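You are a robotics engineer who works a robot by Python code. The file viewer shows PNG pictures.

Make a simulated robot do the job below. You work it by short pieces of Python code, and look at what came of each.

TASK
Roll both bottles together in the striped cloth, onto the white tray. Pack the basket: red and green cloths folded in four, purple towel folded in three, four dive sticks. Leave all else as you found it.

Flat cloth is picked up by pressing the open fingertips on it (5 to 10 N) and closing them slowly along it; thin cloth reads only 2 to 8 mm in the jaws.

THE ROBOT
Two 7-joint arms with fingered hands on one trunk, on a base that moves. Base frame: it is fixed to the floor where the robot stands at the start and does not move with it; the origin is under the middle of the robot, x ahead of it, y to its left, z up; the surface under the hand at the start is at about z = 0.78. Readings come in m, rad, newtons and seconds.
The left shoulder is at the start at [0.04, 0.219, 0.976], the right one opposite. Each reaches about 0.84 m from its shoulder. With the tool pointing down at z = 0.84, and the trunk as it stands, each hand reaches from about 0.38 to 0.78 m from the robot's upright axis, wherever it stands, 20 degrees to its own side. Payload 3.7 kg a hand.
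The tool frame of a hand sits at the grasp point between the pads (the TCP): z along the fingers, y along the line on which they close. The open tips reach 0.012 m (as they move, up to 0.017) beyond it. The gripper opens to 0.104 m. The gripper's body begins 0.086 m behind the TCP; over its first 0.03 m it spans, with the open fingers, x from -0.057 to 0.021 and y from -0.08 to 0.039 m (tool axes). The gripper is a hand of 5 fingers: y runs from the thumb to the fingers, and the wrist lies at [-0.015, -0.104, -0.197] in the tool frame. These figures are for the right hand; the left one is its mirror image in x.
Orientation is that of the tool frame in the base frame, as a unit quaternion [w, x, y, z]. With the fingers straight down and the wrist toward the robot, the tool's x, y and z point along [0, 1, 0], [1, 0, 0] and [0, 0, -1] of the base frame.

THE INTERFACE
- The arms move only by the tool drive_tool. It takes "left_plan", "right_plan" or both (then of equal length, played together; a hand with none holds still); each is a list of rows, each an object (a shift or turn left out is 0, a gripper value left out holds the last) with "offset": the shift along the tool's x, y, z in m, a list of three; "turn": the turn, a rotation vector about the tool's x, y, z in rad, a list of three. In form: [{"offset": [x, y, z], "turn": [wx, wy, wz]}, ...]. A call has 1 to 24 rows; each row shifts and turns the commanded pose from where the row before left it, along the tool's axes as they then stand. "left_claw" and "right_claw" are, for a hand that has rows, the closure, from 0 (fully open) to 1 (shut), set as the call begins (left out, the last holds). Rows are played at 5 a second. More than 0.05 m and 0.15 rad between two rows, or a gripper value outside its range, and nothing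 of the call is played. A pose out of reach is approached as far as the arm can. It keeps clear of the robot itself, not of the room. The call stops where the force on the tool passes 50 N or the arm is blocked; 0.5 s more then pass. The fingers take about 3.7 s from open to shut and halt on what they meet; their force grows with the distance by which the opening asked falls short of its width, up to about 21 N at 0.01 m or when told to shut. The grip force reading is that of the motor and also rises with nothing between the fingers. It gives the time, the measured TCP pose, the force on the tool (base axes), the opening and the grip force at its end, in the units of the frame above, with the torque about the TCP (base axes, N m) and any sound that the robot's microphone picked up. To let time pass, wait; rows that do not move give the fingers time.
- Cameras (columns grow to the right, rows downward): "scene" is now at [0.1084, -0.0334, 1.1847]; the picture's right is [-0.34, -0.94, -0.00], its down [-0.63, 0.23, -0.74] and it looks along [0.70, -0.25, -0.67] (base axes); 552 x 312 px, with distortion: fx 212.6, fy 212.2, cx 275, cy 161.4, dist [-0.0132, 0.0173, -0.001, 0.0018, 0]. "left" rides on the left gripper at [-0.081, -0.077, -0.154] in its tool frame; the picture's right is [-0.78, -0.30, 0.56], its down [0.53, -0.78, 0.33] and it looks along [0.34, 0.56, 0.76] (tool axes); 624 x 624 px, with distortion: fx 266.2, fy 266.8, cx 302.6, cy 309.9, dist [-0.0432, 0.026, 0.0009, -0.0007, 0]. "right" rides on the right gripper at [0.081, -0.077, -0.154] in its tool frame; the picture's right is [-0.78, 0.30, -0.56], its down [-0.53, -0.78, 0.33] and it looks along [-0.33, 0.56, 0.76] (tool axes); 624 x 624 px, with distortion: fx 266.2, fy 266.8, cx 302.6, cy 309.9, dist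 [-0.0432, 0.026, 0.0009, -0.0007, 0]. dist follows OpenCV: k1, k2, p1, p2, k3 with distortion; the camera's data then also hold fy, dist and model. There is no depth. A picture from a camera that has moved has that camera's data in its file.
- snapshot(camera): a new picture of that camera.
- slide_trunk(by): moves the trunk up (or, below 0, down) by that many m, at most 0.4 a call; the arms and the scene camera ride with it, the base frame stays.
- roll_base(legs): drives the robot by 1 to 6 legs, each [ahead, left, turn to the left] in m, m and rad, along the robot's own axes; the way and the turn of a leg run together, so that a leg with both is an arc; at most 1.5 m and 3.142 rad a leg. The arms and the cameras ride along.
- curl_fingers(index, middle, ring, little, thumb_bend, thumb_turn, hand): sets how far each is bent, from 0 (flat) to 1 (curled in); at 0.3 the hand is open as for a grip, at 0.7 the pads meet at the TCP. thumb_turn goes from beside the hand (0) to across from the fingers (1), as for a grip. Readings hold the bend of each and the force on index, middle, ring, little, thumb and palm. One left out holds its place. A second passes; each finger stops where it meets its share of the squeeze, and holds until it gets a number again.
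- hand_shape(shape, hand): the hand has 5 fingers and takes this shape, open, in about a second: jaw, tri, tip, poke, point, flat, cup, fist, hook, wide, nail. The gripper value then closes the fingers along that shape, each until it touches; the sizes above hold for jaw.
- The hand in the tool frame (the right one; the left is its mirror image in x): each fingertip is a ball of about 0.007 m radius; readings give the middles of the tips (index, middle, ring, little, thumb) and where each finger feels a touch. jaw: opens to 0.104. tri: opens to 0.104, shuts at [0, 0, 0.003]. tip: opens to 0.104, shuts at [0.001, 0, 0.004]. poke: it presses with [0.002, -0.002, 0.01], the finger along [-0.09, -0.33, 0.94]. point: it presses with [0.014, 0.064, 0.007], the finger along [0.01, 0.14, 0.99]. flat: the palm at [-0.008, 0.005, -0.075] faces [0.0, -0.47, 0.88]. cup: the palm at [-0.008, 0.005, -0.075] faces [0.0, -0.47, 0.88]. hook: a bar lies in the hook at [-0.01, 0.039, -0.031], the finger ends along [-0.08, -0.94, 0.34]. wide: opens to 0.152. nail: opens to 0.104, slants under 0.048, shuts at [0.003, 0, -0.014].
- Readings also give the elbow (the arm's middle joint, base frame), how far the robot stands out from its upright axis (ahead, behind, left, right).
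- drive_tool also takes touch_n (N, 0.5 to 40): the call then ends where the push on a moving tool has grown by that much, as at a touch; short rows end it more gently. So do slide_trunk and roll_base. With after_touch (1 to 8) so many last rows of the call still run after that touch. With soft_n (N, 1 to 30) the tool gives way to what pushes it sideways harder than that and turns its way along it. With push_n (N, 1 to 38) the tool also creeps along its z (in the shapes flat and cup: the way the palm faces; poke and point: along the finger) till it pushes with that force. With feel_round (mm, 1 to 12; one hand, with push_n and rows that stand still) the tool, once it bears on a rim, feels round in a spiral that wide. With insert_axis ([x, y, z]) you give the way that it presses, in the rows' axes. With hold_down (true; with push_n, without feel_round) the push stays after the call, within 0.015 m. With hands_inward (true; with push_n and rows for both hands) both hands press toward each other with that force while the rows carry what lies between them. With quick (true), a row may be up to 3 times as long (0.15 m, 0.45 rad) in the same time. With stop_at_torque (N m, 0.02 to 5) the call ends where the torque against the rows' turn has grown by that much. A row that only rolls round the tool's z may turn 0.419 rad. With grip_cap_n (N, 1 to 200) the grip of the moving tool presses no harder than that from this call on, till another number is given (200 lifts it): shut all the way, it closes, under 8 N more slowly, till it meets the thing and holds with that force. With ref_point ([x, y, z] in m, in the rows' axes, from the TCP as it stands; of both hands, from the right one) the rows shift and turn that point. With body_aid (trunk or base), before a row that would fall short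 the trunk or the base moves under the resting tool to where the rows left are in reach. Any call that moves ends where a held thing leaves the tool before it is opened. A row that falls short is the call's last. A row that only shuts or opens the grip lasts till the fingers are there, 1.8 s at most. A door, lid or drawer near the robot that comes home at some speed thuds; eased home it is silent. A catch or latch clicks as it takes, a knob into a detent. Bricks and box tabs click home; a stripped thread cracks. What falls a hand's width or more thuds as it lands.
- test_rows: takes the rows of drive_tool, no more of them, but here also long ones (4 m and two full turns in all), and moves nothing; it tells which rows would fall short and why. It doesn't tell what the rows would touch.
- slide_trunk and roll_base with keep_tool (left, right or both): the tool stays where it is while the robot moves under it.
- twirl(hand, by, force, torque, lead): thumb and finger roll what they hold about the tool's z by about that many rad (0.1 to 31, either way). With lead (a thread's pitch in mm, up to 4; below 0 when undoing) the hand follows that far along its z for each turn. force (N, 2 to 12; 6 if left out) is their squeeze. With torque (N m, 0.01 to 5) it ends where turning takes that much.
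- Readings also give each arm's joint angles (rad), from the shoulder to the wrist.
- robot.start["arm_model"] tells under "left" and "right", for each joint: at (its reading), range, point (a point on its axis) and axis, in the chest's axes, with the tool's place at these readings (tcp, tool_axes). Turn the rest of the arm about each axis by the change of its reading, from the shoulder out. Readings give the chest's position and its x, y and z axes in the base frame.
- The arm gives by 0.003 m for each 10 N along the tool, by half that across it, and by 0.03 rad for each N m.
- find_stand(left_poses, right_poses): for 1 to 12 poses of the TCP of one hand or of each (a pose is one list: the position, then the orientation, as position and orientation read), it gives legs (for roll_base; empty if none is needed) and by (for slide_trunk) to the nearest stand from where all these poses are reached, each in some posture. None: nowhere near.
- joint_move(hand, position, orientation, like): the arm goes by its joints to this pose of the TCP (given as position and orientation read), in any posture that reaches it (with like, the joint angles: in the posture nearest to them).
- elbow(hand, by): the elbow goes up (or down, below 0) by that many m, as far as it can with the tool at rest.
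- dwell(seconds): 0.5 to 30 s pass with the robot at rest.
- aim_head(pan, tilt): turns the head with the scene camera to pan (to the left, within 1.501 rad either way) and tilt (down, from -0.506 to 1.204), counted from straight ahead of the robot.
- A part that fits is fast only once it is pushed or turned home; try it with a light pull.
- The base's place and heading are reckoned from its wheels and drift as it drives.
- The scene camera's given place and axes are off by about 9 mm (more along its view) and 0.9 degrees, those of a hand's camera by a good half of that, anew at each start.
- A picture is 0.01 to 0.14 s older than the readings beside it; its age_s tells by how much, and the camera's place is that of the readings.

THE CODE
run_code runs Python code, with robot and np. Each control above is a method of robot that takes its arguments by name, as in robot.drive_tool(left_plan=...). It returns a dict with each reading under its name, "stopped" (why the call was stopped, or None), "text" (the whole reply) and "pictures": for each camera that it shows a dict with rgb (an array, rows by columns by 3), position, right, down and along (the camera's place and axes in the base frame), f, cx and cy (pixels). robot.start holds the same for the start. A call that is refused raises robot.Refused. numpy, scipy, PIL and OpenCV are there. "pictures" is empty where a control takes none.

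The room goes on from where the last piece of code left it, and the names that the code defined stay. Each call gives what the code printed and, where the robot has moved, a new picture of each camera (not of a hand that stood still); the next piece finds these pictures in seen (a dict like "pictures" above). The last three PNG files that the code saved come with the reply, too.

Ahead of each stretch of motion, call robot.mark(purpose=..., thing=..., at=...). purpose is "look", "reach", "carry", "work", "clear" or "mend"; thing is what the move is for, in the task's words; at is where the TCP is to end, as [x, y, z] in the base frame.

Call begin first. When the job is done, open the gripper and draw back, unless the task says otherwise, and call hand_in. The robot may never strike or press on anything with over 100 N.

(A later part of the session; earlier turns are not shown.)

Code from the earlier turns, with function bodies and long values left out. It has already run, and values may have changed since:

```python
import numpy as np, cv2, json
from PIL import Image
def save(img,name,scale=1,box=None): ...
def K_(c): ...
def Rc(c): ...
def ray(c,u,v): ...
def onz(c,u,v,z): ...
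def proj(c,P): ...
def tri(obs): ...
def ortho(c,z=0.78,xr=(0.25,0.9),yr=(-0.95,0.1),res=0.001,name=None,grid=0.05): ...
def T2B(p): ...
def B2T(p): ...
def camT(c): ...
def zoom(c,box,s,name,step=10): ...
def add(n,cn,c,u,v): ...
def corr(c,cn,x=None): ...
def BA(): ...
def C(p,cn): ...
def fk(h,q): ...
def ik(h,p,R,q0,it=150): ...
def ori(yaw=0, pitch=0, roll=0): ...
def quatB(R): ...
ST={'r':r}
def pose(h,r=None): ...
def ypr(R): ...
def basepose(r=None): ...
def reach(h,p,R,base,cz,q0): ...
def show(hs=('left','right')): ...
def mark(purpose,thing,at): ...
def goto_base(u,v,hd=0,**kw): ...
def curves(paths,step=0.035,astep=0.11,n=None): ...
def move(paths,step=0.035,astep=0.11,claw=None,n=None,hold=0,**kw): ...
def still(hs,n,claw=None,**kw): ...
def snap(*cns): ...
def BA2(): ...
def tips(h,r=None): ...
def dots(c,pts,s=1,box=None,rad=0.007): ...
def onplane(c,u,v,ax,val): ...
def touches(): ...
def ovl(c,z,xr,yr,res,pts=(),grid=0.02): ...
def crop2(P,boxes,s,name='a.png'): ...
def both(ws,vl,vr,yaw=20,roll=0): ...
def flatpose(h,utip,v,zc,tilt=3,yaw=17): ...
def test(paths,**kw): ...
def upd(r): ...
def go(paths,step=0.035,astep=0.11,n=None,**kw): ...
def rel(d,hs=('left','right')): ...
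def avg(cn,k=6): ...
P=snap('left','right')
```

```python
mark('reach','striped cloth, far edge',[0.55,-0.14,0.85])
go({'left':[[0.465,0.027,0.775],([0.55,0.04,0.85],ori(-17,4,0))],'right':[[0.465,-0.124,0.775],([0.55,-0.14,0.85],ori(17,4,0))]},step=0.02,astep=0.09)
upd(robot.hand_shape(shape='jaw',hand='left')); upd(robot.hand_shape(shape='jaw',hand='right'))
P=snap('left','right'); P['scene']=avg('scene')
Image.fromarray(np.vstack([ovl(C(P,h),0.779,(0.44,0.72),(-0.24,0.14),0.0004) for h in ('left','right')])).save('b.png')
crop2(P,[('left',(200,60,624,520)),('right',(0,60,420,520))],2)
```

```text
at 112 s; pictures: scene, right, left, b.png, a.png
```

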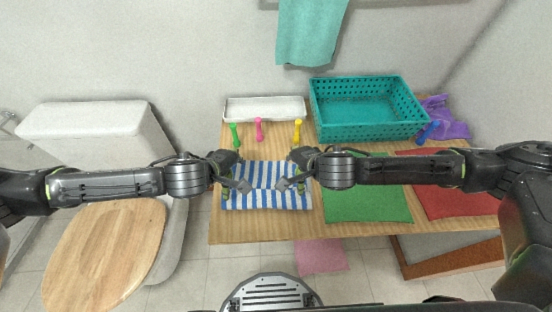

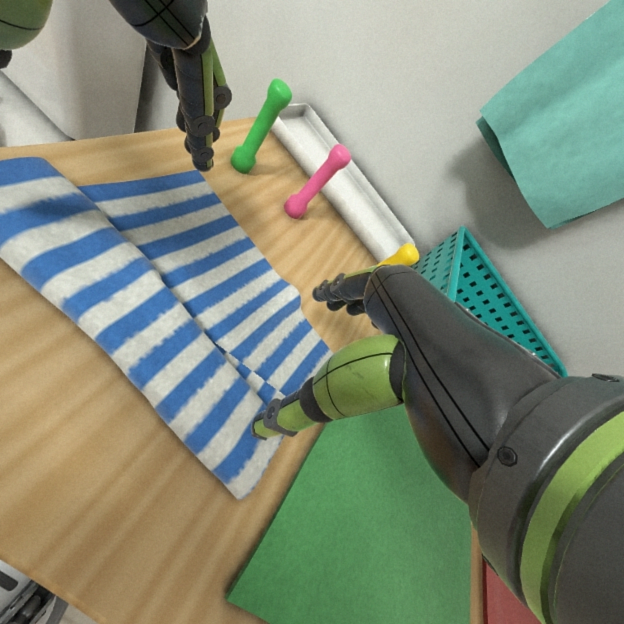

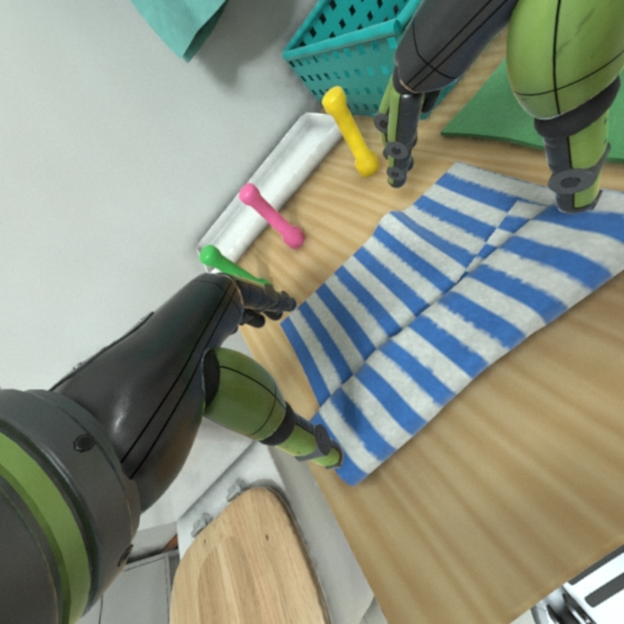

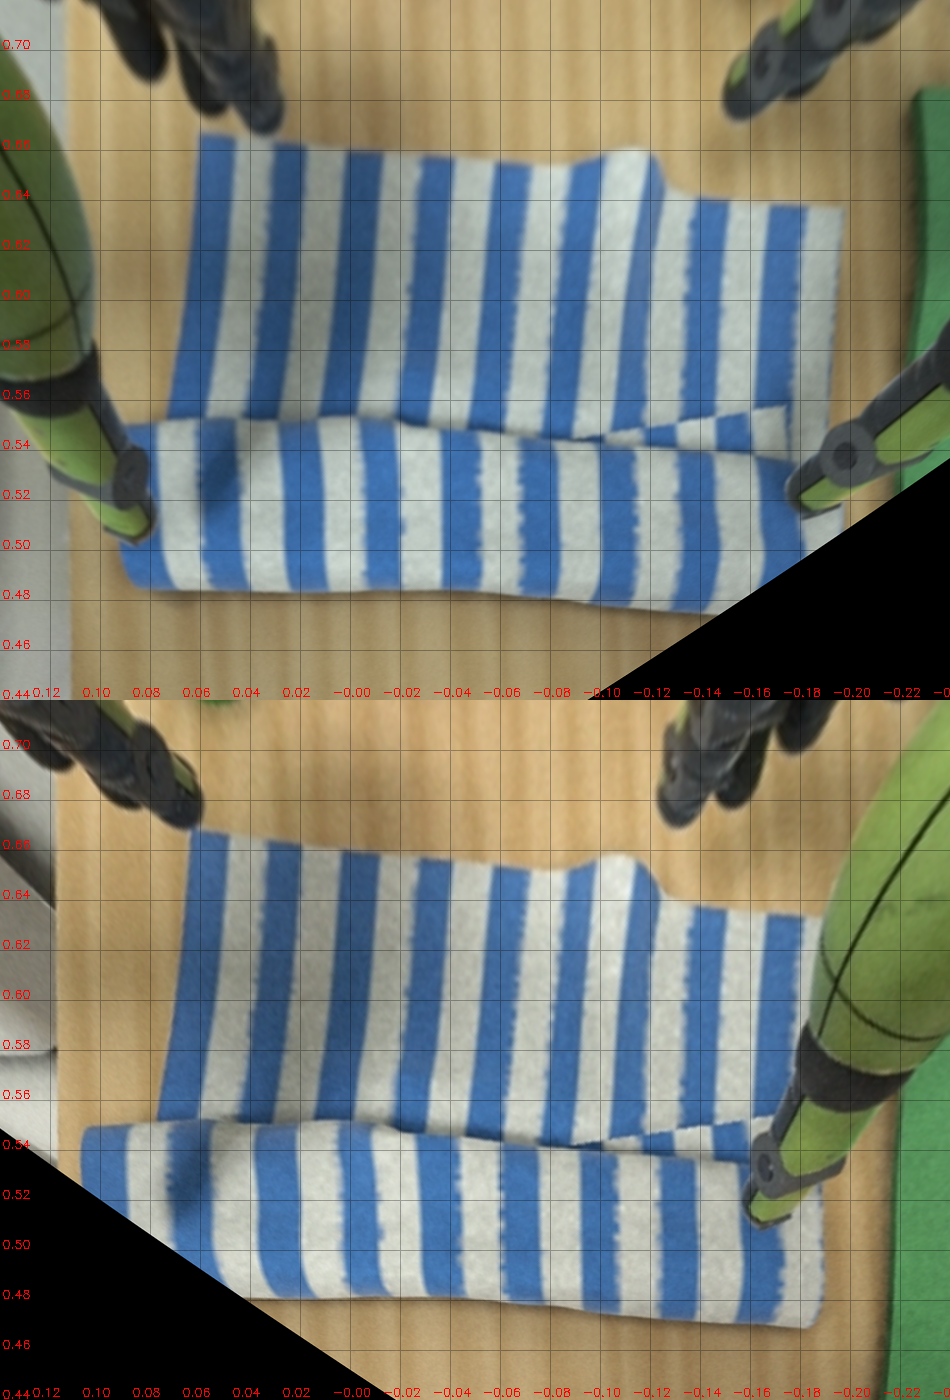

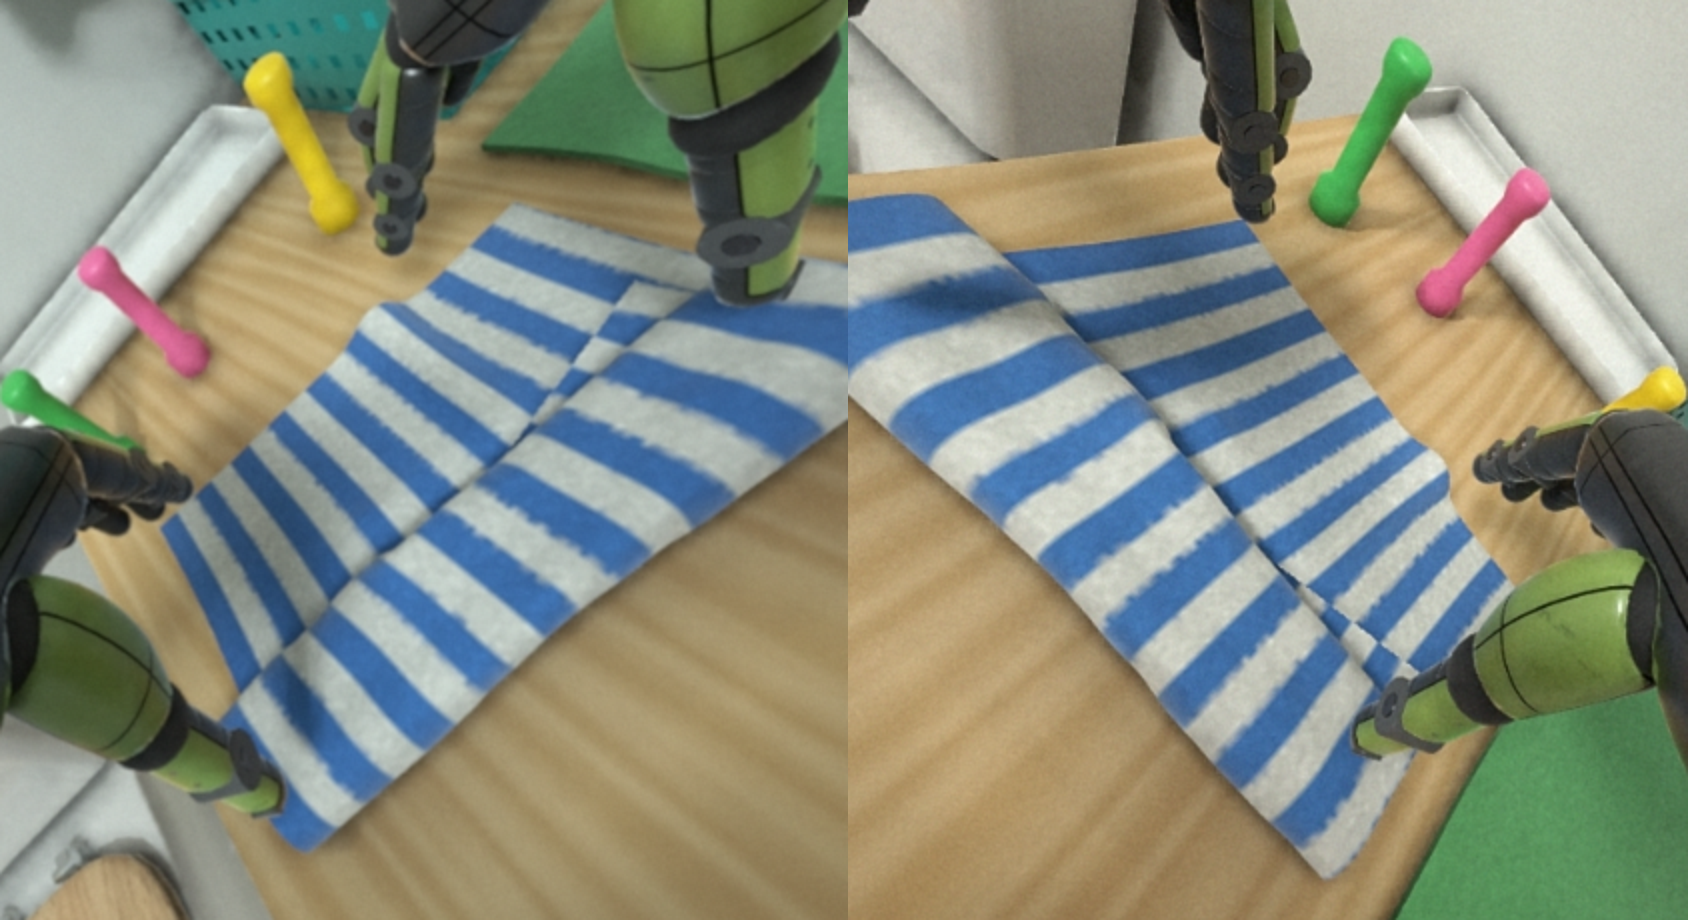

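```python
def pinch(poses,claw=0.62,f=8,hover=0.006,via=None,step=0.02,zc=0.792,close=True):
    pa={}
    for h,(u,v,R) in poses.items():
        pa[h]=(via[h] if via else [])+[([u,v,zc+hover+0.015],R),([u,v,zc+hover],R)]
    k=len(pa[h])
    go(pa,step=[step]*(k-1)+[0.008],astep=0.1,claw=claw,grip_cap_n=200)
    hs=list(poses)
    go({h:[[u,v,zc+0.002]] for h,(u,v,R) in poses.items()},n=1,hold=6,push_n=f)
    for h in hs: print(h,'pressed',pose(h)[0],B2T(ST['r'][h+'_wrist_force']).round(1),ST['r'][h+'_width'],ST['r'][h+'_finger forces'])
    if close:
        still(hs,8,claw=1,push_n=f)
        for h in hs: print(h,'closed',pose(h)[0],B2T(ST['r'][h+'_wrist_force']).round(1),ST['r'][h+'_width'],ST['r'][h+'_grip_force'],ST['r'][h+'_fingertips'][0],ST['r'][h+'_fingertips'][4])
mark('reach','striped cloth, far edge',[0.603,-0.152,0.792])
pinch({'left':(0.625,0.020,ori(-20,1.5,0)),'right':(0.603,-0.152,ori(10,1.5,0))},step=0.01)
mark('work','striped cloth round the bottles',[0.48,-0.135,0.80])
go({'left':[[0.613,0.022,0.818]],'right':[[0.593,-0.150,0.818]]},step=0.008)
show()
P=snap()
crop2(P,[('left',(260,60,624,440)),('right',(20,60,380,440))],2)
```

```text
left pressed [0.6252 0.0201 0.7922] [-1.4  1.3  8.9] 0.0392 [0.0, 0.0, 0.0, 0.0, 3.6, 0.0]
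right pressed [ 0.604  -0.1521  0.7932] [-0.7 -0.3  7.3] 0.0396 [0.0, 0.0, 0.0, 0.0, 1.7, 0.0]
left closed [0.625  0.0194 0.7913] [-2.1  0.4  7.9] 0.0 20.8 [-0.0067, 0.0016, 0.0034] [0.0016, -0.0017, 0.0027]
right closed [ 0.6034 -0.1515  0.7932] [-2.2 -1.2  7.5] 0.0 21.6 [0.0068, 0.0001, 0.0042] [0.0003, -0.01, 0.0042]
left [0.6134 0.0229 0.8134] [-19.8   1.3  -0.2] F [ 0.4  0.1 -0.6] w 0.0 g 2.8 ff [0.0, 0.1, 0.0, 0.0, 0.0, 0.1] q [1.129, 0.641, -1.59, 1.892, 0.532, -1.066, 1.145] el [0.42 0.35 1.06]
right [ 0.5928 -0.1509  0.8135] [10.4  1.4 -0.1] F [-0.3 -0.4 -0.4] w 0.0 g 21.1 ff [0.0, 0.1, 0.0, 0.1, 0.0, 0.1] q [1.087, 0.723, -1.585, 2.012, 0.44, -1.201, 1.319] el [ 0.4  -0.46  1.06]
base [ 0.1359 -0.0471 -0.1143] chest z 1.1759 t 122.2 out [0.53, 0.33, 0.45, 0.48]
at 122 s; pictures: scene, right, left, a.png
```

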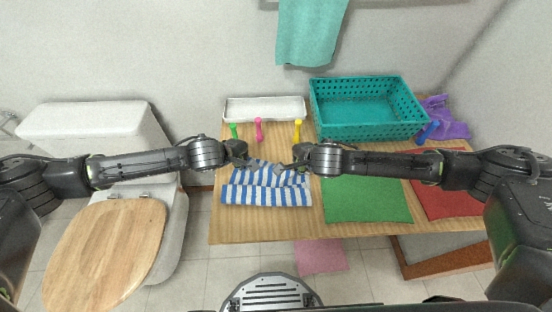

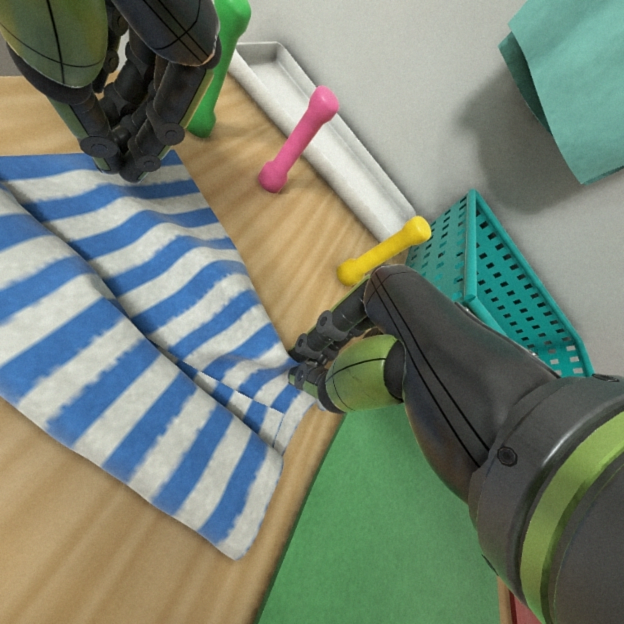

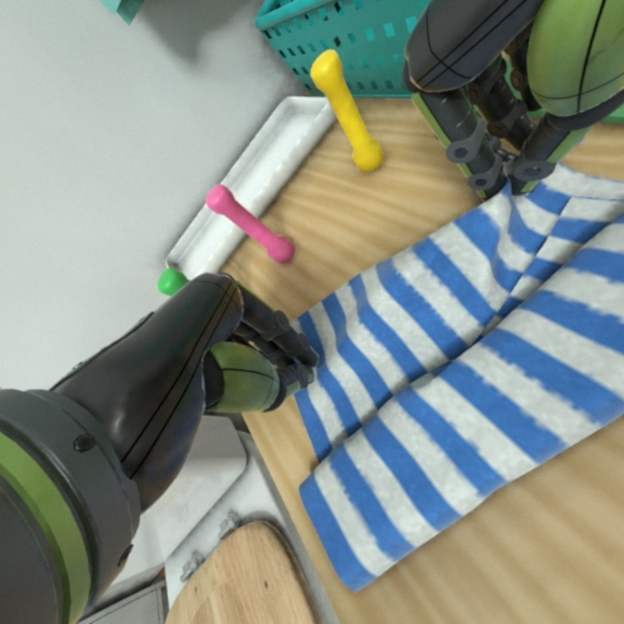

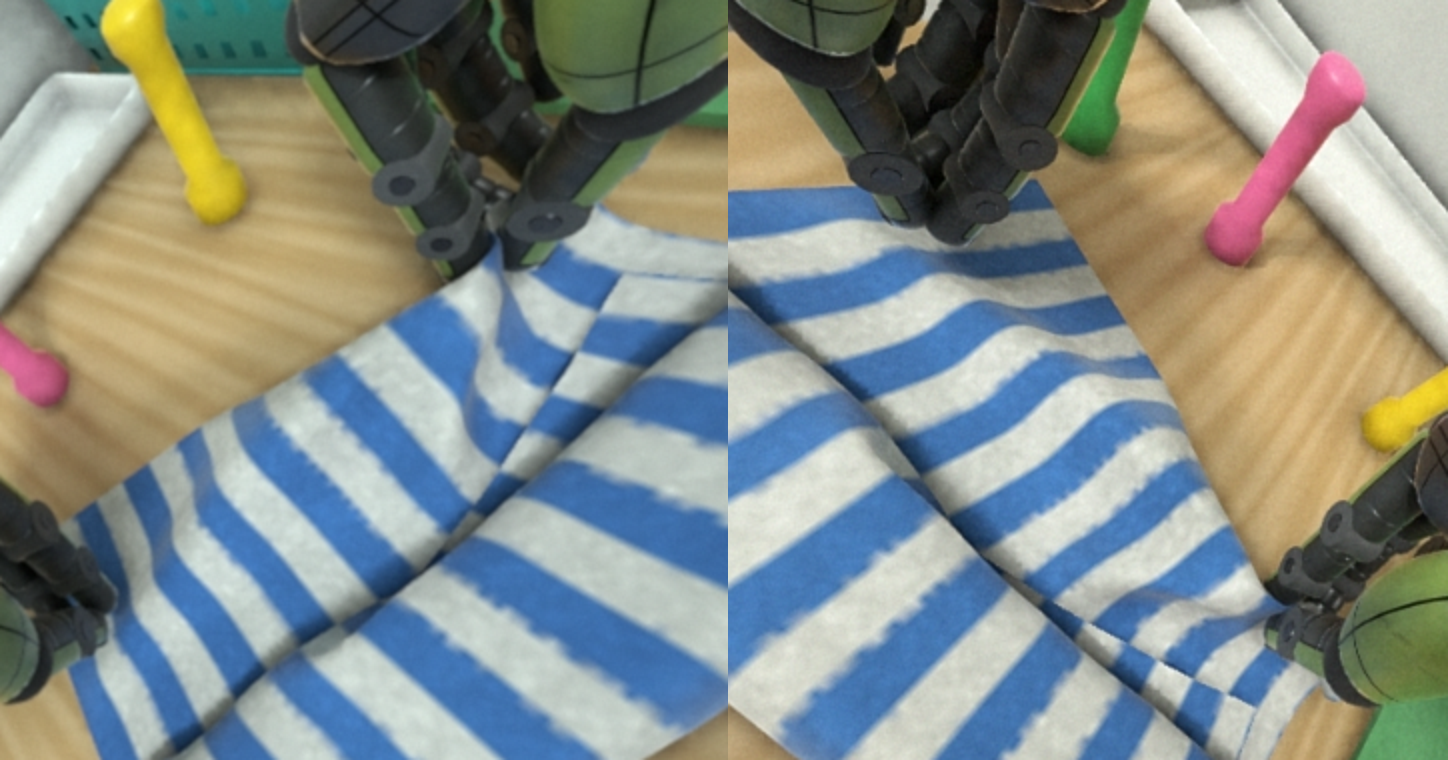

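```python
tp=np.vstack([tips('left'),tips('right')])
Image.fromarray(np.vstack([ovl(C(P,h),0.779,(0.48,0.72),(-0.24,0.14),0.0004,tp) for h in ('left','right')])).save('a.png')
```

```text
at 122 s; pictures: a.png
```

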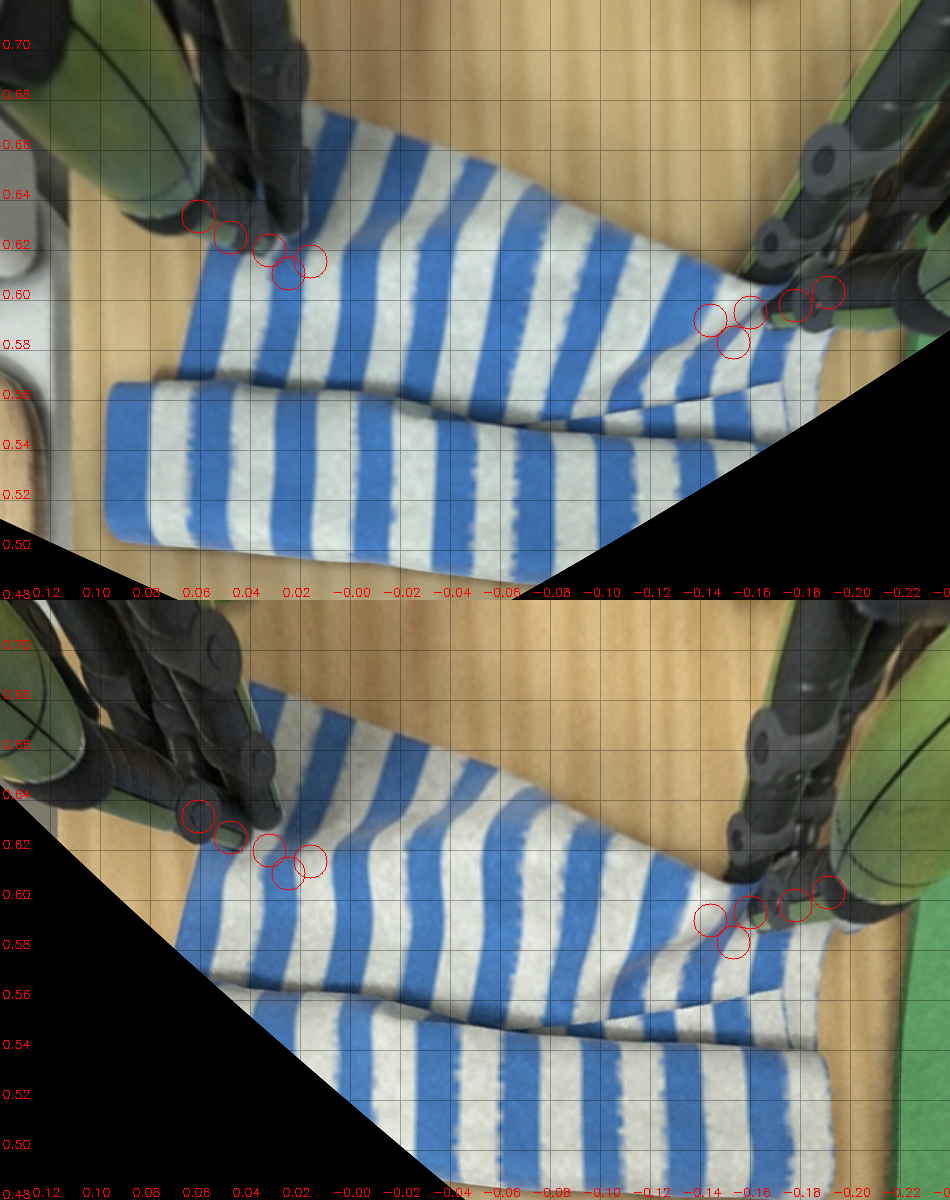

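```python
mark('mend','striped cloth, far edge',[0.64,0.005,0.792])
pinch({'left':(0.640,0.005,ori(-22,-1,0))},step=0.007)
go({'left':[[0.622,0.012,0.818]]},step=0.008)
show()
P=snap()
crop2(P,[('left',(260,60,624,440)),('right',(20,60,380,440))],2)
```

```text
left pressed [0.641  0.0046 0.7915] [-0.1  1.7  9.1] 0.0396 [0.1, 0.0, 0.0, 0.0, 0.0, 0.0]
left closed [0.6408 0.0034 0.7919] [-1.4 -0.4  7.7] 0.0 20.6 [-0.0072, 0.0008, 0.0037] [0.0018, -0.0019, 0.0033]
left [0.6214 0.0142 0.8145] [-21.9  -1.    0. ] F [ 0.6  0.2 -0.2] w 0.0 g 2.7 ff [0.0, 0.0, 0.1, 0.1, 0.0, 0.0] q [1.143, 0.599, -1.569, 1.827, 0.621, -1.063, 1.052] el [0.42 0.33 1.06]
right [ 0.5928 -0.1511  0.8132] [10.4  1.4 -0.1] F [-0.5 -0.3 -0.3] w 0.0 g 20.7 ff [0.1, 0.0, 0.0, 0.0, 0.0, 0.0] q [1.087, 0.723, -1.585, 2.012, 0.44, -1.201, 1.319] el [ 0.4  -0.46  1.06]
base [ 0.1359 -0.0471 -0.1143] chest z 1.1759 t 131.4 out [0.54, 0.33, 0.44, 0.48]
at 131 s; pictures: scene, left, a.png
```

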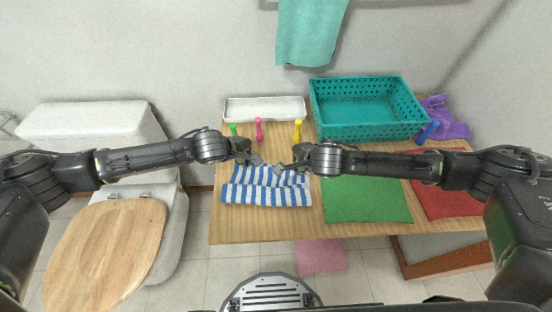

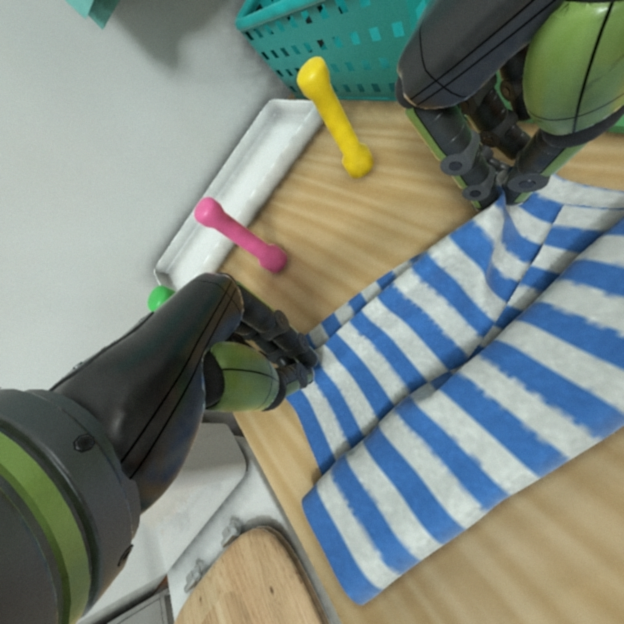

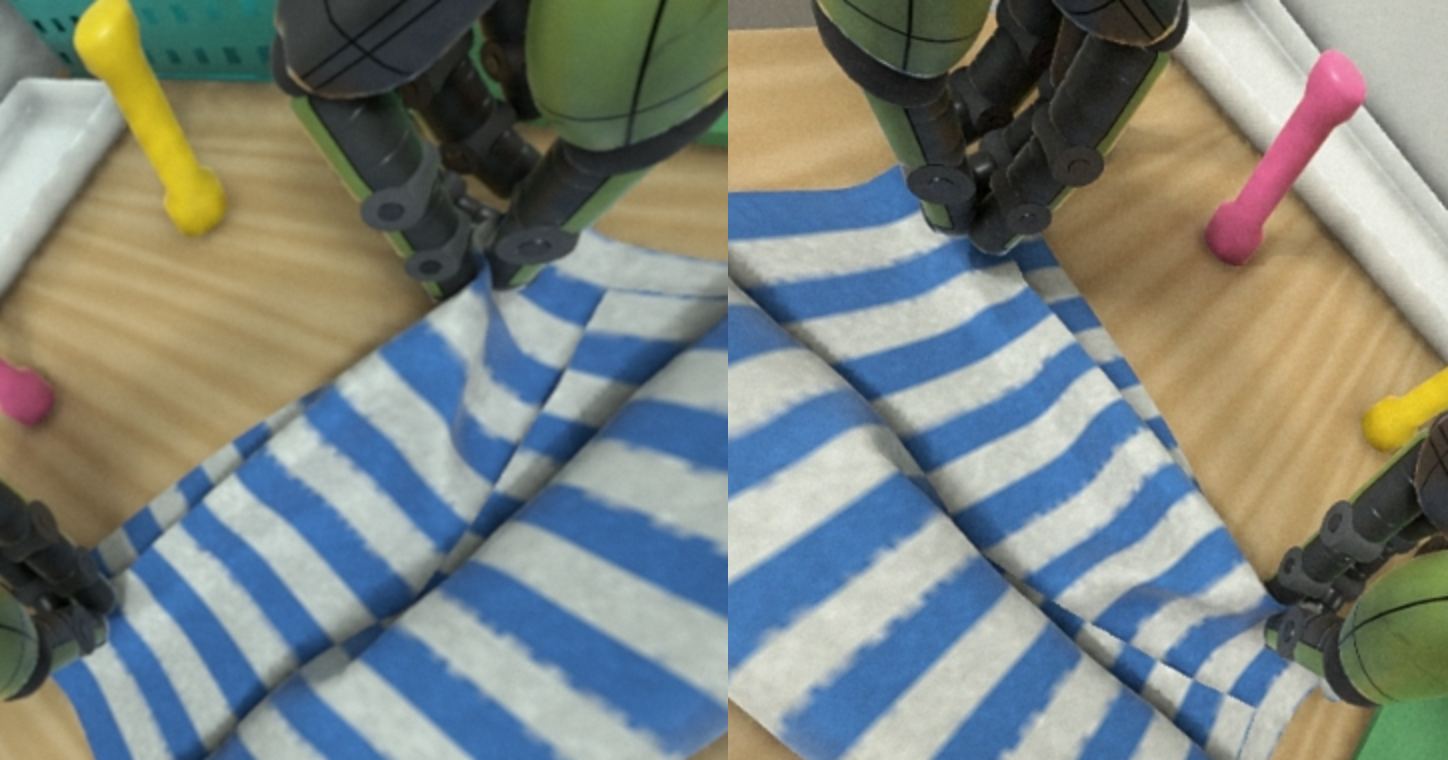

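```python
tp=np.vstack([tips('left'),tips('right')])
Image.fromarray(np.vstack([ovl(C(P,h),0.785,(0.48,0.72),(-0.24,0.14),0.0004,tp) for h in ('left','right')])).save('a.png')
crop2(P,[('left',(270,230,440,420)),('right',(100,110,270,300))],5,'b.png')
```

```text
at 131 s; pictures: a.png, b.png
```

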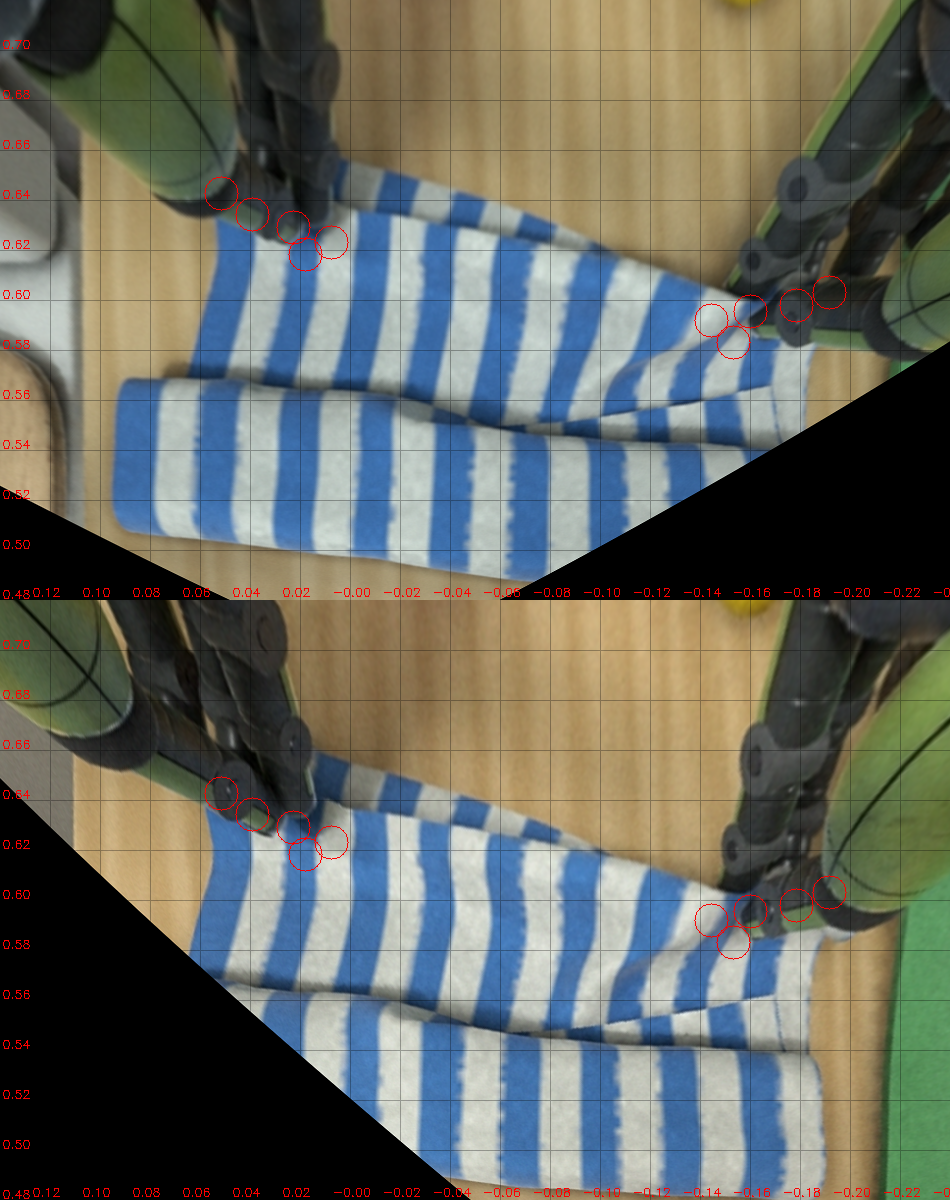

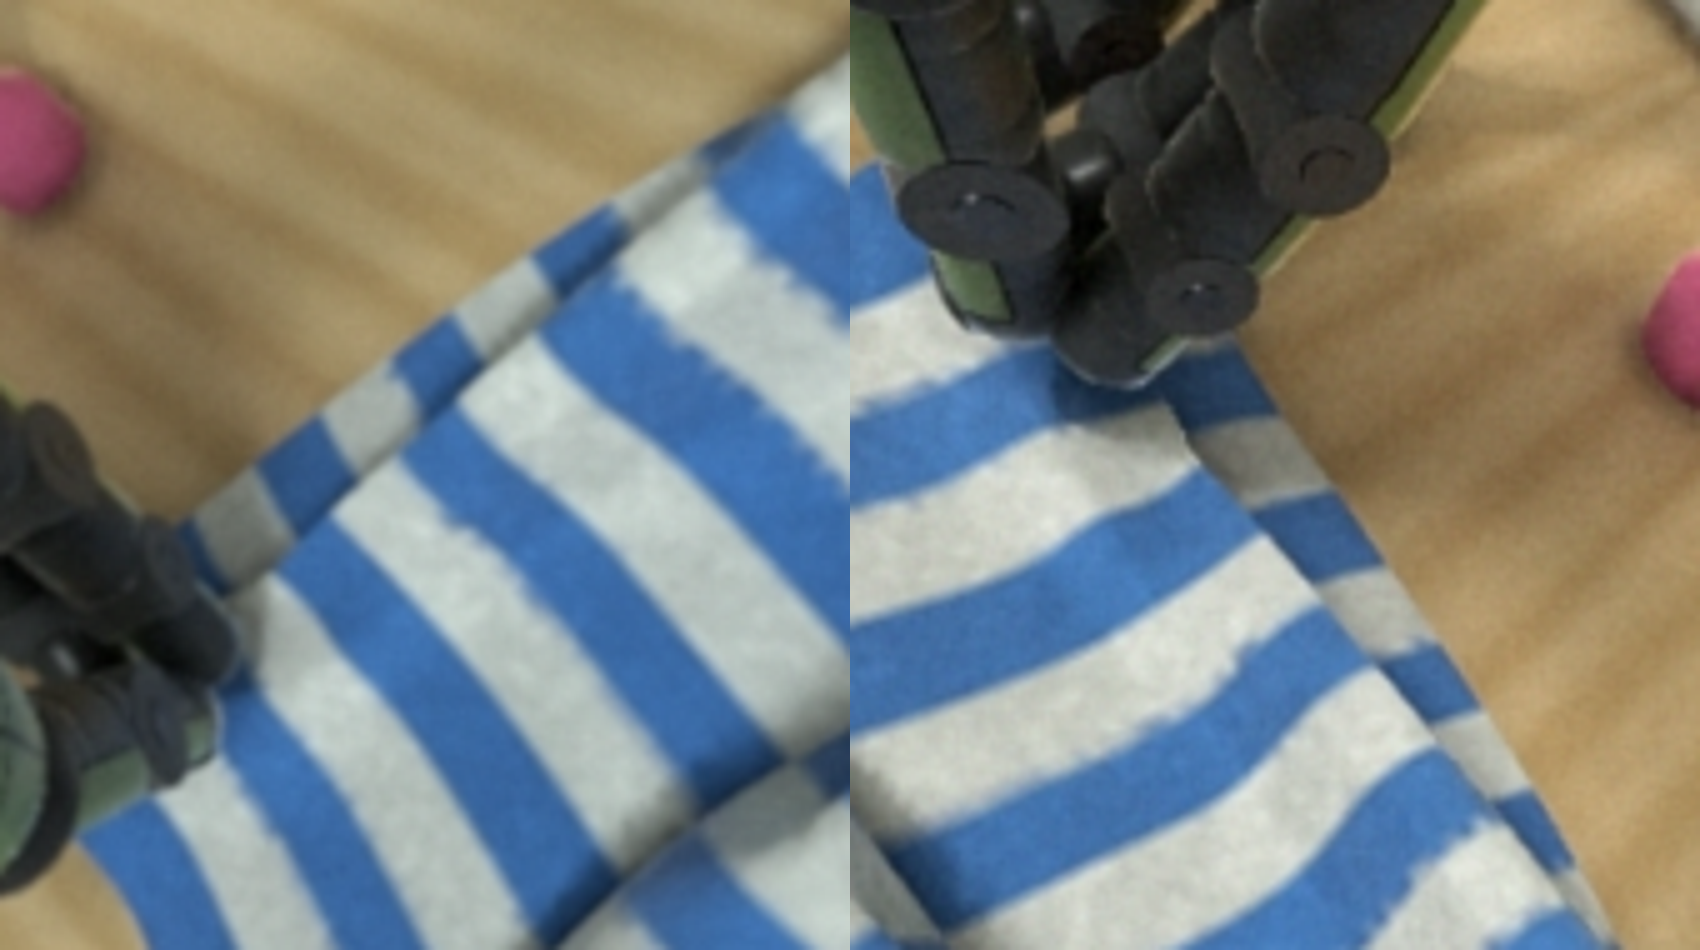

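```python
def gap(h):
    t=ST['r'][h+'_fingertips']; return round((t[0][1]+t[1][1])/2-t[4][1],4)
mark('mend','striped cloth, far edge',[0.627,0.008,0.792])
pinch({'left':(0.627,0.008,ori(-20,-0.5,0))},claw=0.5,step=0.002,close=False,hover=0.008)
Pa=snap('right')
still(['left'],16,claw=1,push_n=8,grip_cap_n=7)
show(['left']); print(gap('left'))
P=snap(); P['a']=Pa['right']
crop2(P,[('a',(60,100,300,300)),('right',(60,100,300,300))],4)
```

```text
left pressed [0.6285 0.0076 0.7909] [-0.5  1.2  7.6] 0.0517 [0.9, 0.0, 0.0, 0.1, 0.0, 0.0]
left [0.6271 0.0072 0.7904] [-20.3  -0.9   0.1] F [-1.3  0.7  8. ] w 0.0013 g 6.6 ff [0.0, 0.0, 0.1, 0.0, 3.0, 0.1] q [1.091, 0.553, -1.567, 1.752, 0.56, -1.044, 1.077] el [0.42 0.32 1.05]
base [ 0.1359 -0.0471 -0.1143] chest z 1.176 t 141.4 out [0.54, 0.34, 0.43, 0.48]
0.0125
at 141 s; pictures: scene, left, a.png
```

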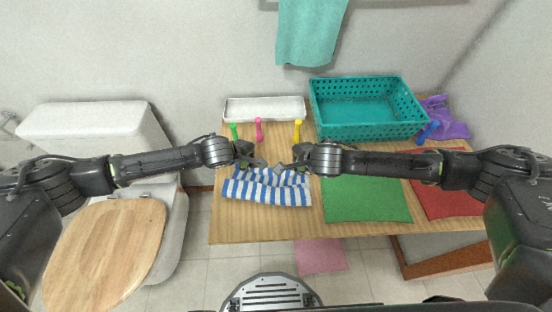

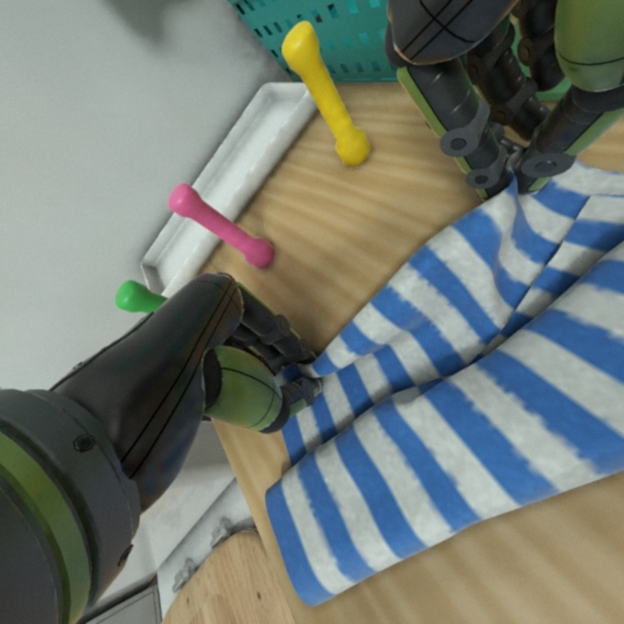

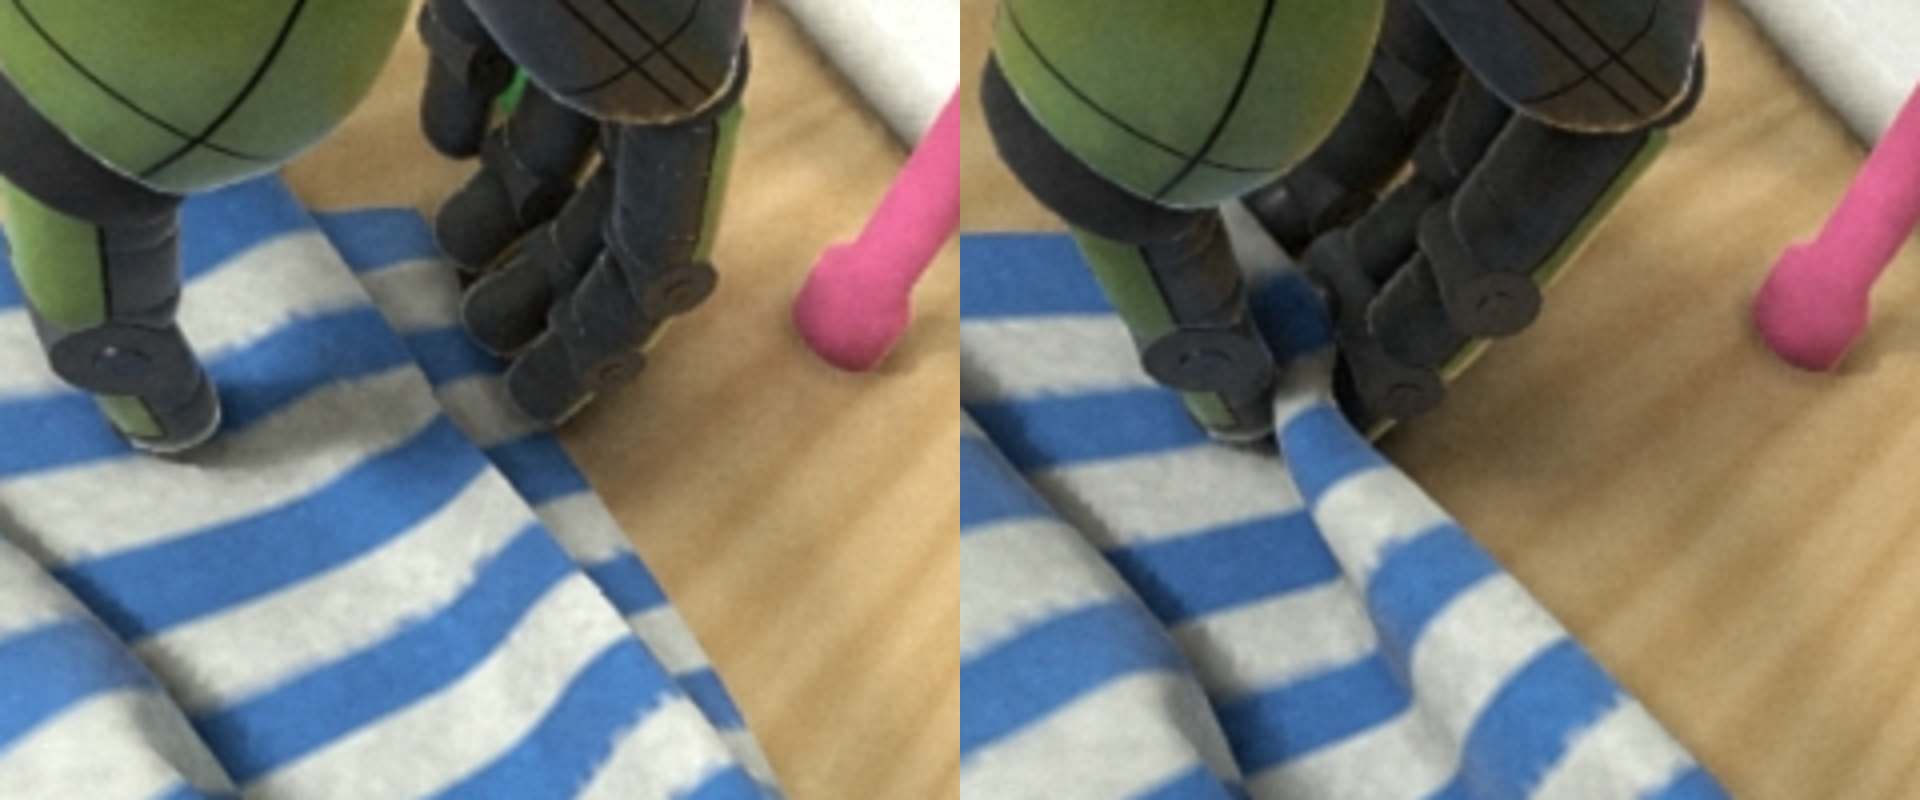

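```python
mark('work','striped cloth round the bottles',[0.50,0.03,0.81])
go({'left':[([0.615,0.012,0.820],ori(-20,2,0))]},step=0.008,grip_cap_n=10)
show(); print(gap('left'),gap('right'))
P=snap('left','right'); P['scene']=avg('scene')
tp=np.vstack([tips('left'),tips('right')])
Image.fromarray(np.vstack([ovl(C(P,h),0.792,(0.44,0.68),(-0.24,0.14),0.0004,tp) for h in ('scene','right')])).save('a.png')
```

```text
left [0.6151 0.0133 0.8167] [-19.9   2.3  -0.1] F [-0.1  0.3 -0.4] w 0.0 g 9.5 ff [0.0, 0.1, 0.0, 0.0, 0.1, 0.0] q [1.089, 0.618, -1.541, 1.89, 0.504, -1.094, 1.127] el [0.41 0.34 1.05]
right [ 0.5928 -0.151   0.8133] [10.4  1.4 -0.1] F [-0.3 -0.2 -0.3] w 0.0 g 21.3 ff [0.0, 0.0, 0.0, 0.1, 0.1, 0.1] q [1.087, 0.723, -1.585, 2.012, 0.442, -1.201, 1.319] el [ 0.4  -0.46  1.06]
base [ 0.1359 -0.0471 -0.1143] chest z 1.1757 t 143.0 out [0.53, 0.33, 0.45, 0.48]
0.0117 0.0104
at 143 s; pictures: scene, left, a.png
```

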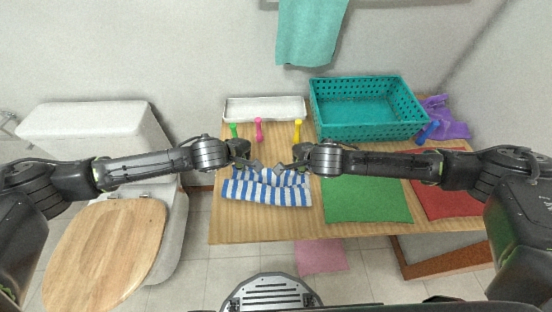

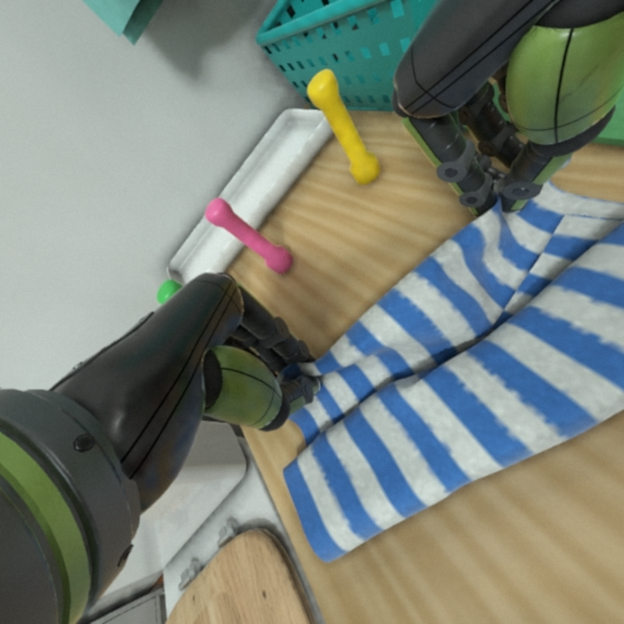

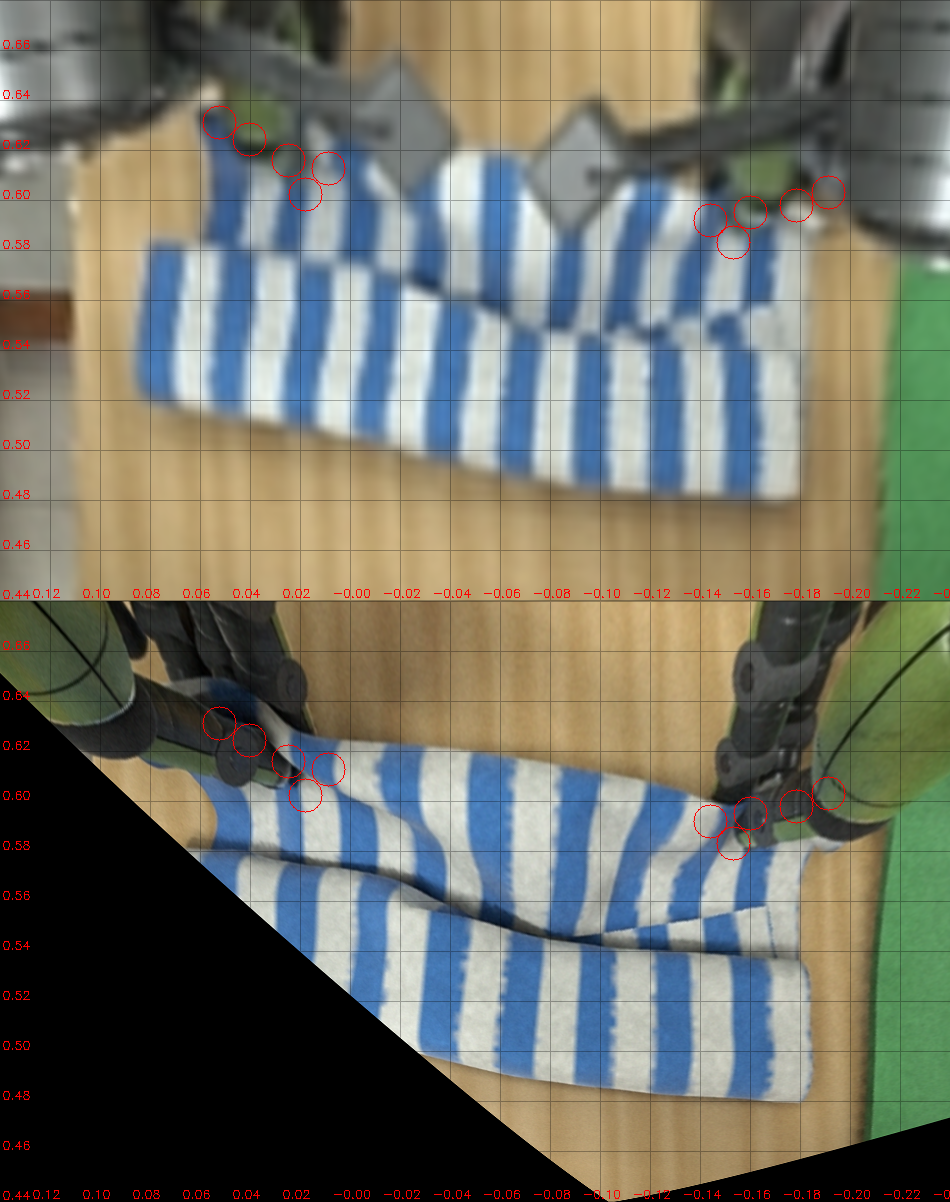

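```python
pa={'left':[([0.59,0.022,0.838],ori(-20,4,0)),([0.545,0.033,0.838],ori(-20,8,0)),([0.505,0.038,0.826],ori(-18,12,0)),([0.487,0.039,0.812],ori(-18,14,0))],
    'right':[([0.562,-0.151,0.838],ori(10,4,0)),([0.517,-0.152,0.838],ori(10,8,0)),([0.478,-0.153,0.826],ori(10,12,0)),([0.464,-0.153,0.812],ori(10,14,0))]}
go(pa,step=0.012)
show(); print(gap('left'),gap('right'))
P=snap('left','right'); P['scene']=avg('scene')
tp=np.vstack([tips('left'),tips('right')])
Image.fromarray(np.vstack([ovl(C(P,h),0.80,(0.40,0.62),(-0.24,0.14),0.0004,tp) for h in ('scene','right')])).save('b.png')
crop2(P,[('left',(240,60,600,480)),('right',(20,60,380,480))],2)
```

```text
left [0.4853 0.0366 0.8143] [-18.   14.4  -0.3] F [-0.7 -5.9  1.8] w 0.0 g 10.0 ff [0.0, 0.1, 0.0, 0.0, 0.0, 0.0] q [0.789, 0.815, -1.648, 2.354, -0.152, -1.297, 1.431] el [0.34 0.39 1.01]
right [ 0.4627 -0.1492  0.8172] [10.  14.6  0.2] F [-0.2  5.4  7.5] w 0.0 g 21.1 ff [0.0, 0.1, 0.0, 0.1, 0.0, 0.0] q [0.82, 0.805, -1.775, 2.428, -0.237, -1.506, 1.595] el [ 0.35 -0.48  1.01]
base [ 0.1359 -0.0471 -0.1143] chest z 1.1762 t 146.2 out [0.39, 0.34, 0.5, 0.5]
0.0125 0.0104
at 146 s; pictures: scene, right, left, b.png, a.png
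```

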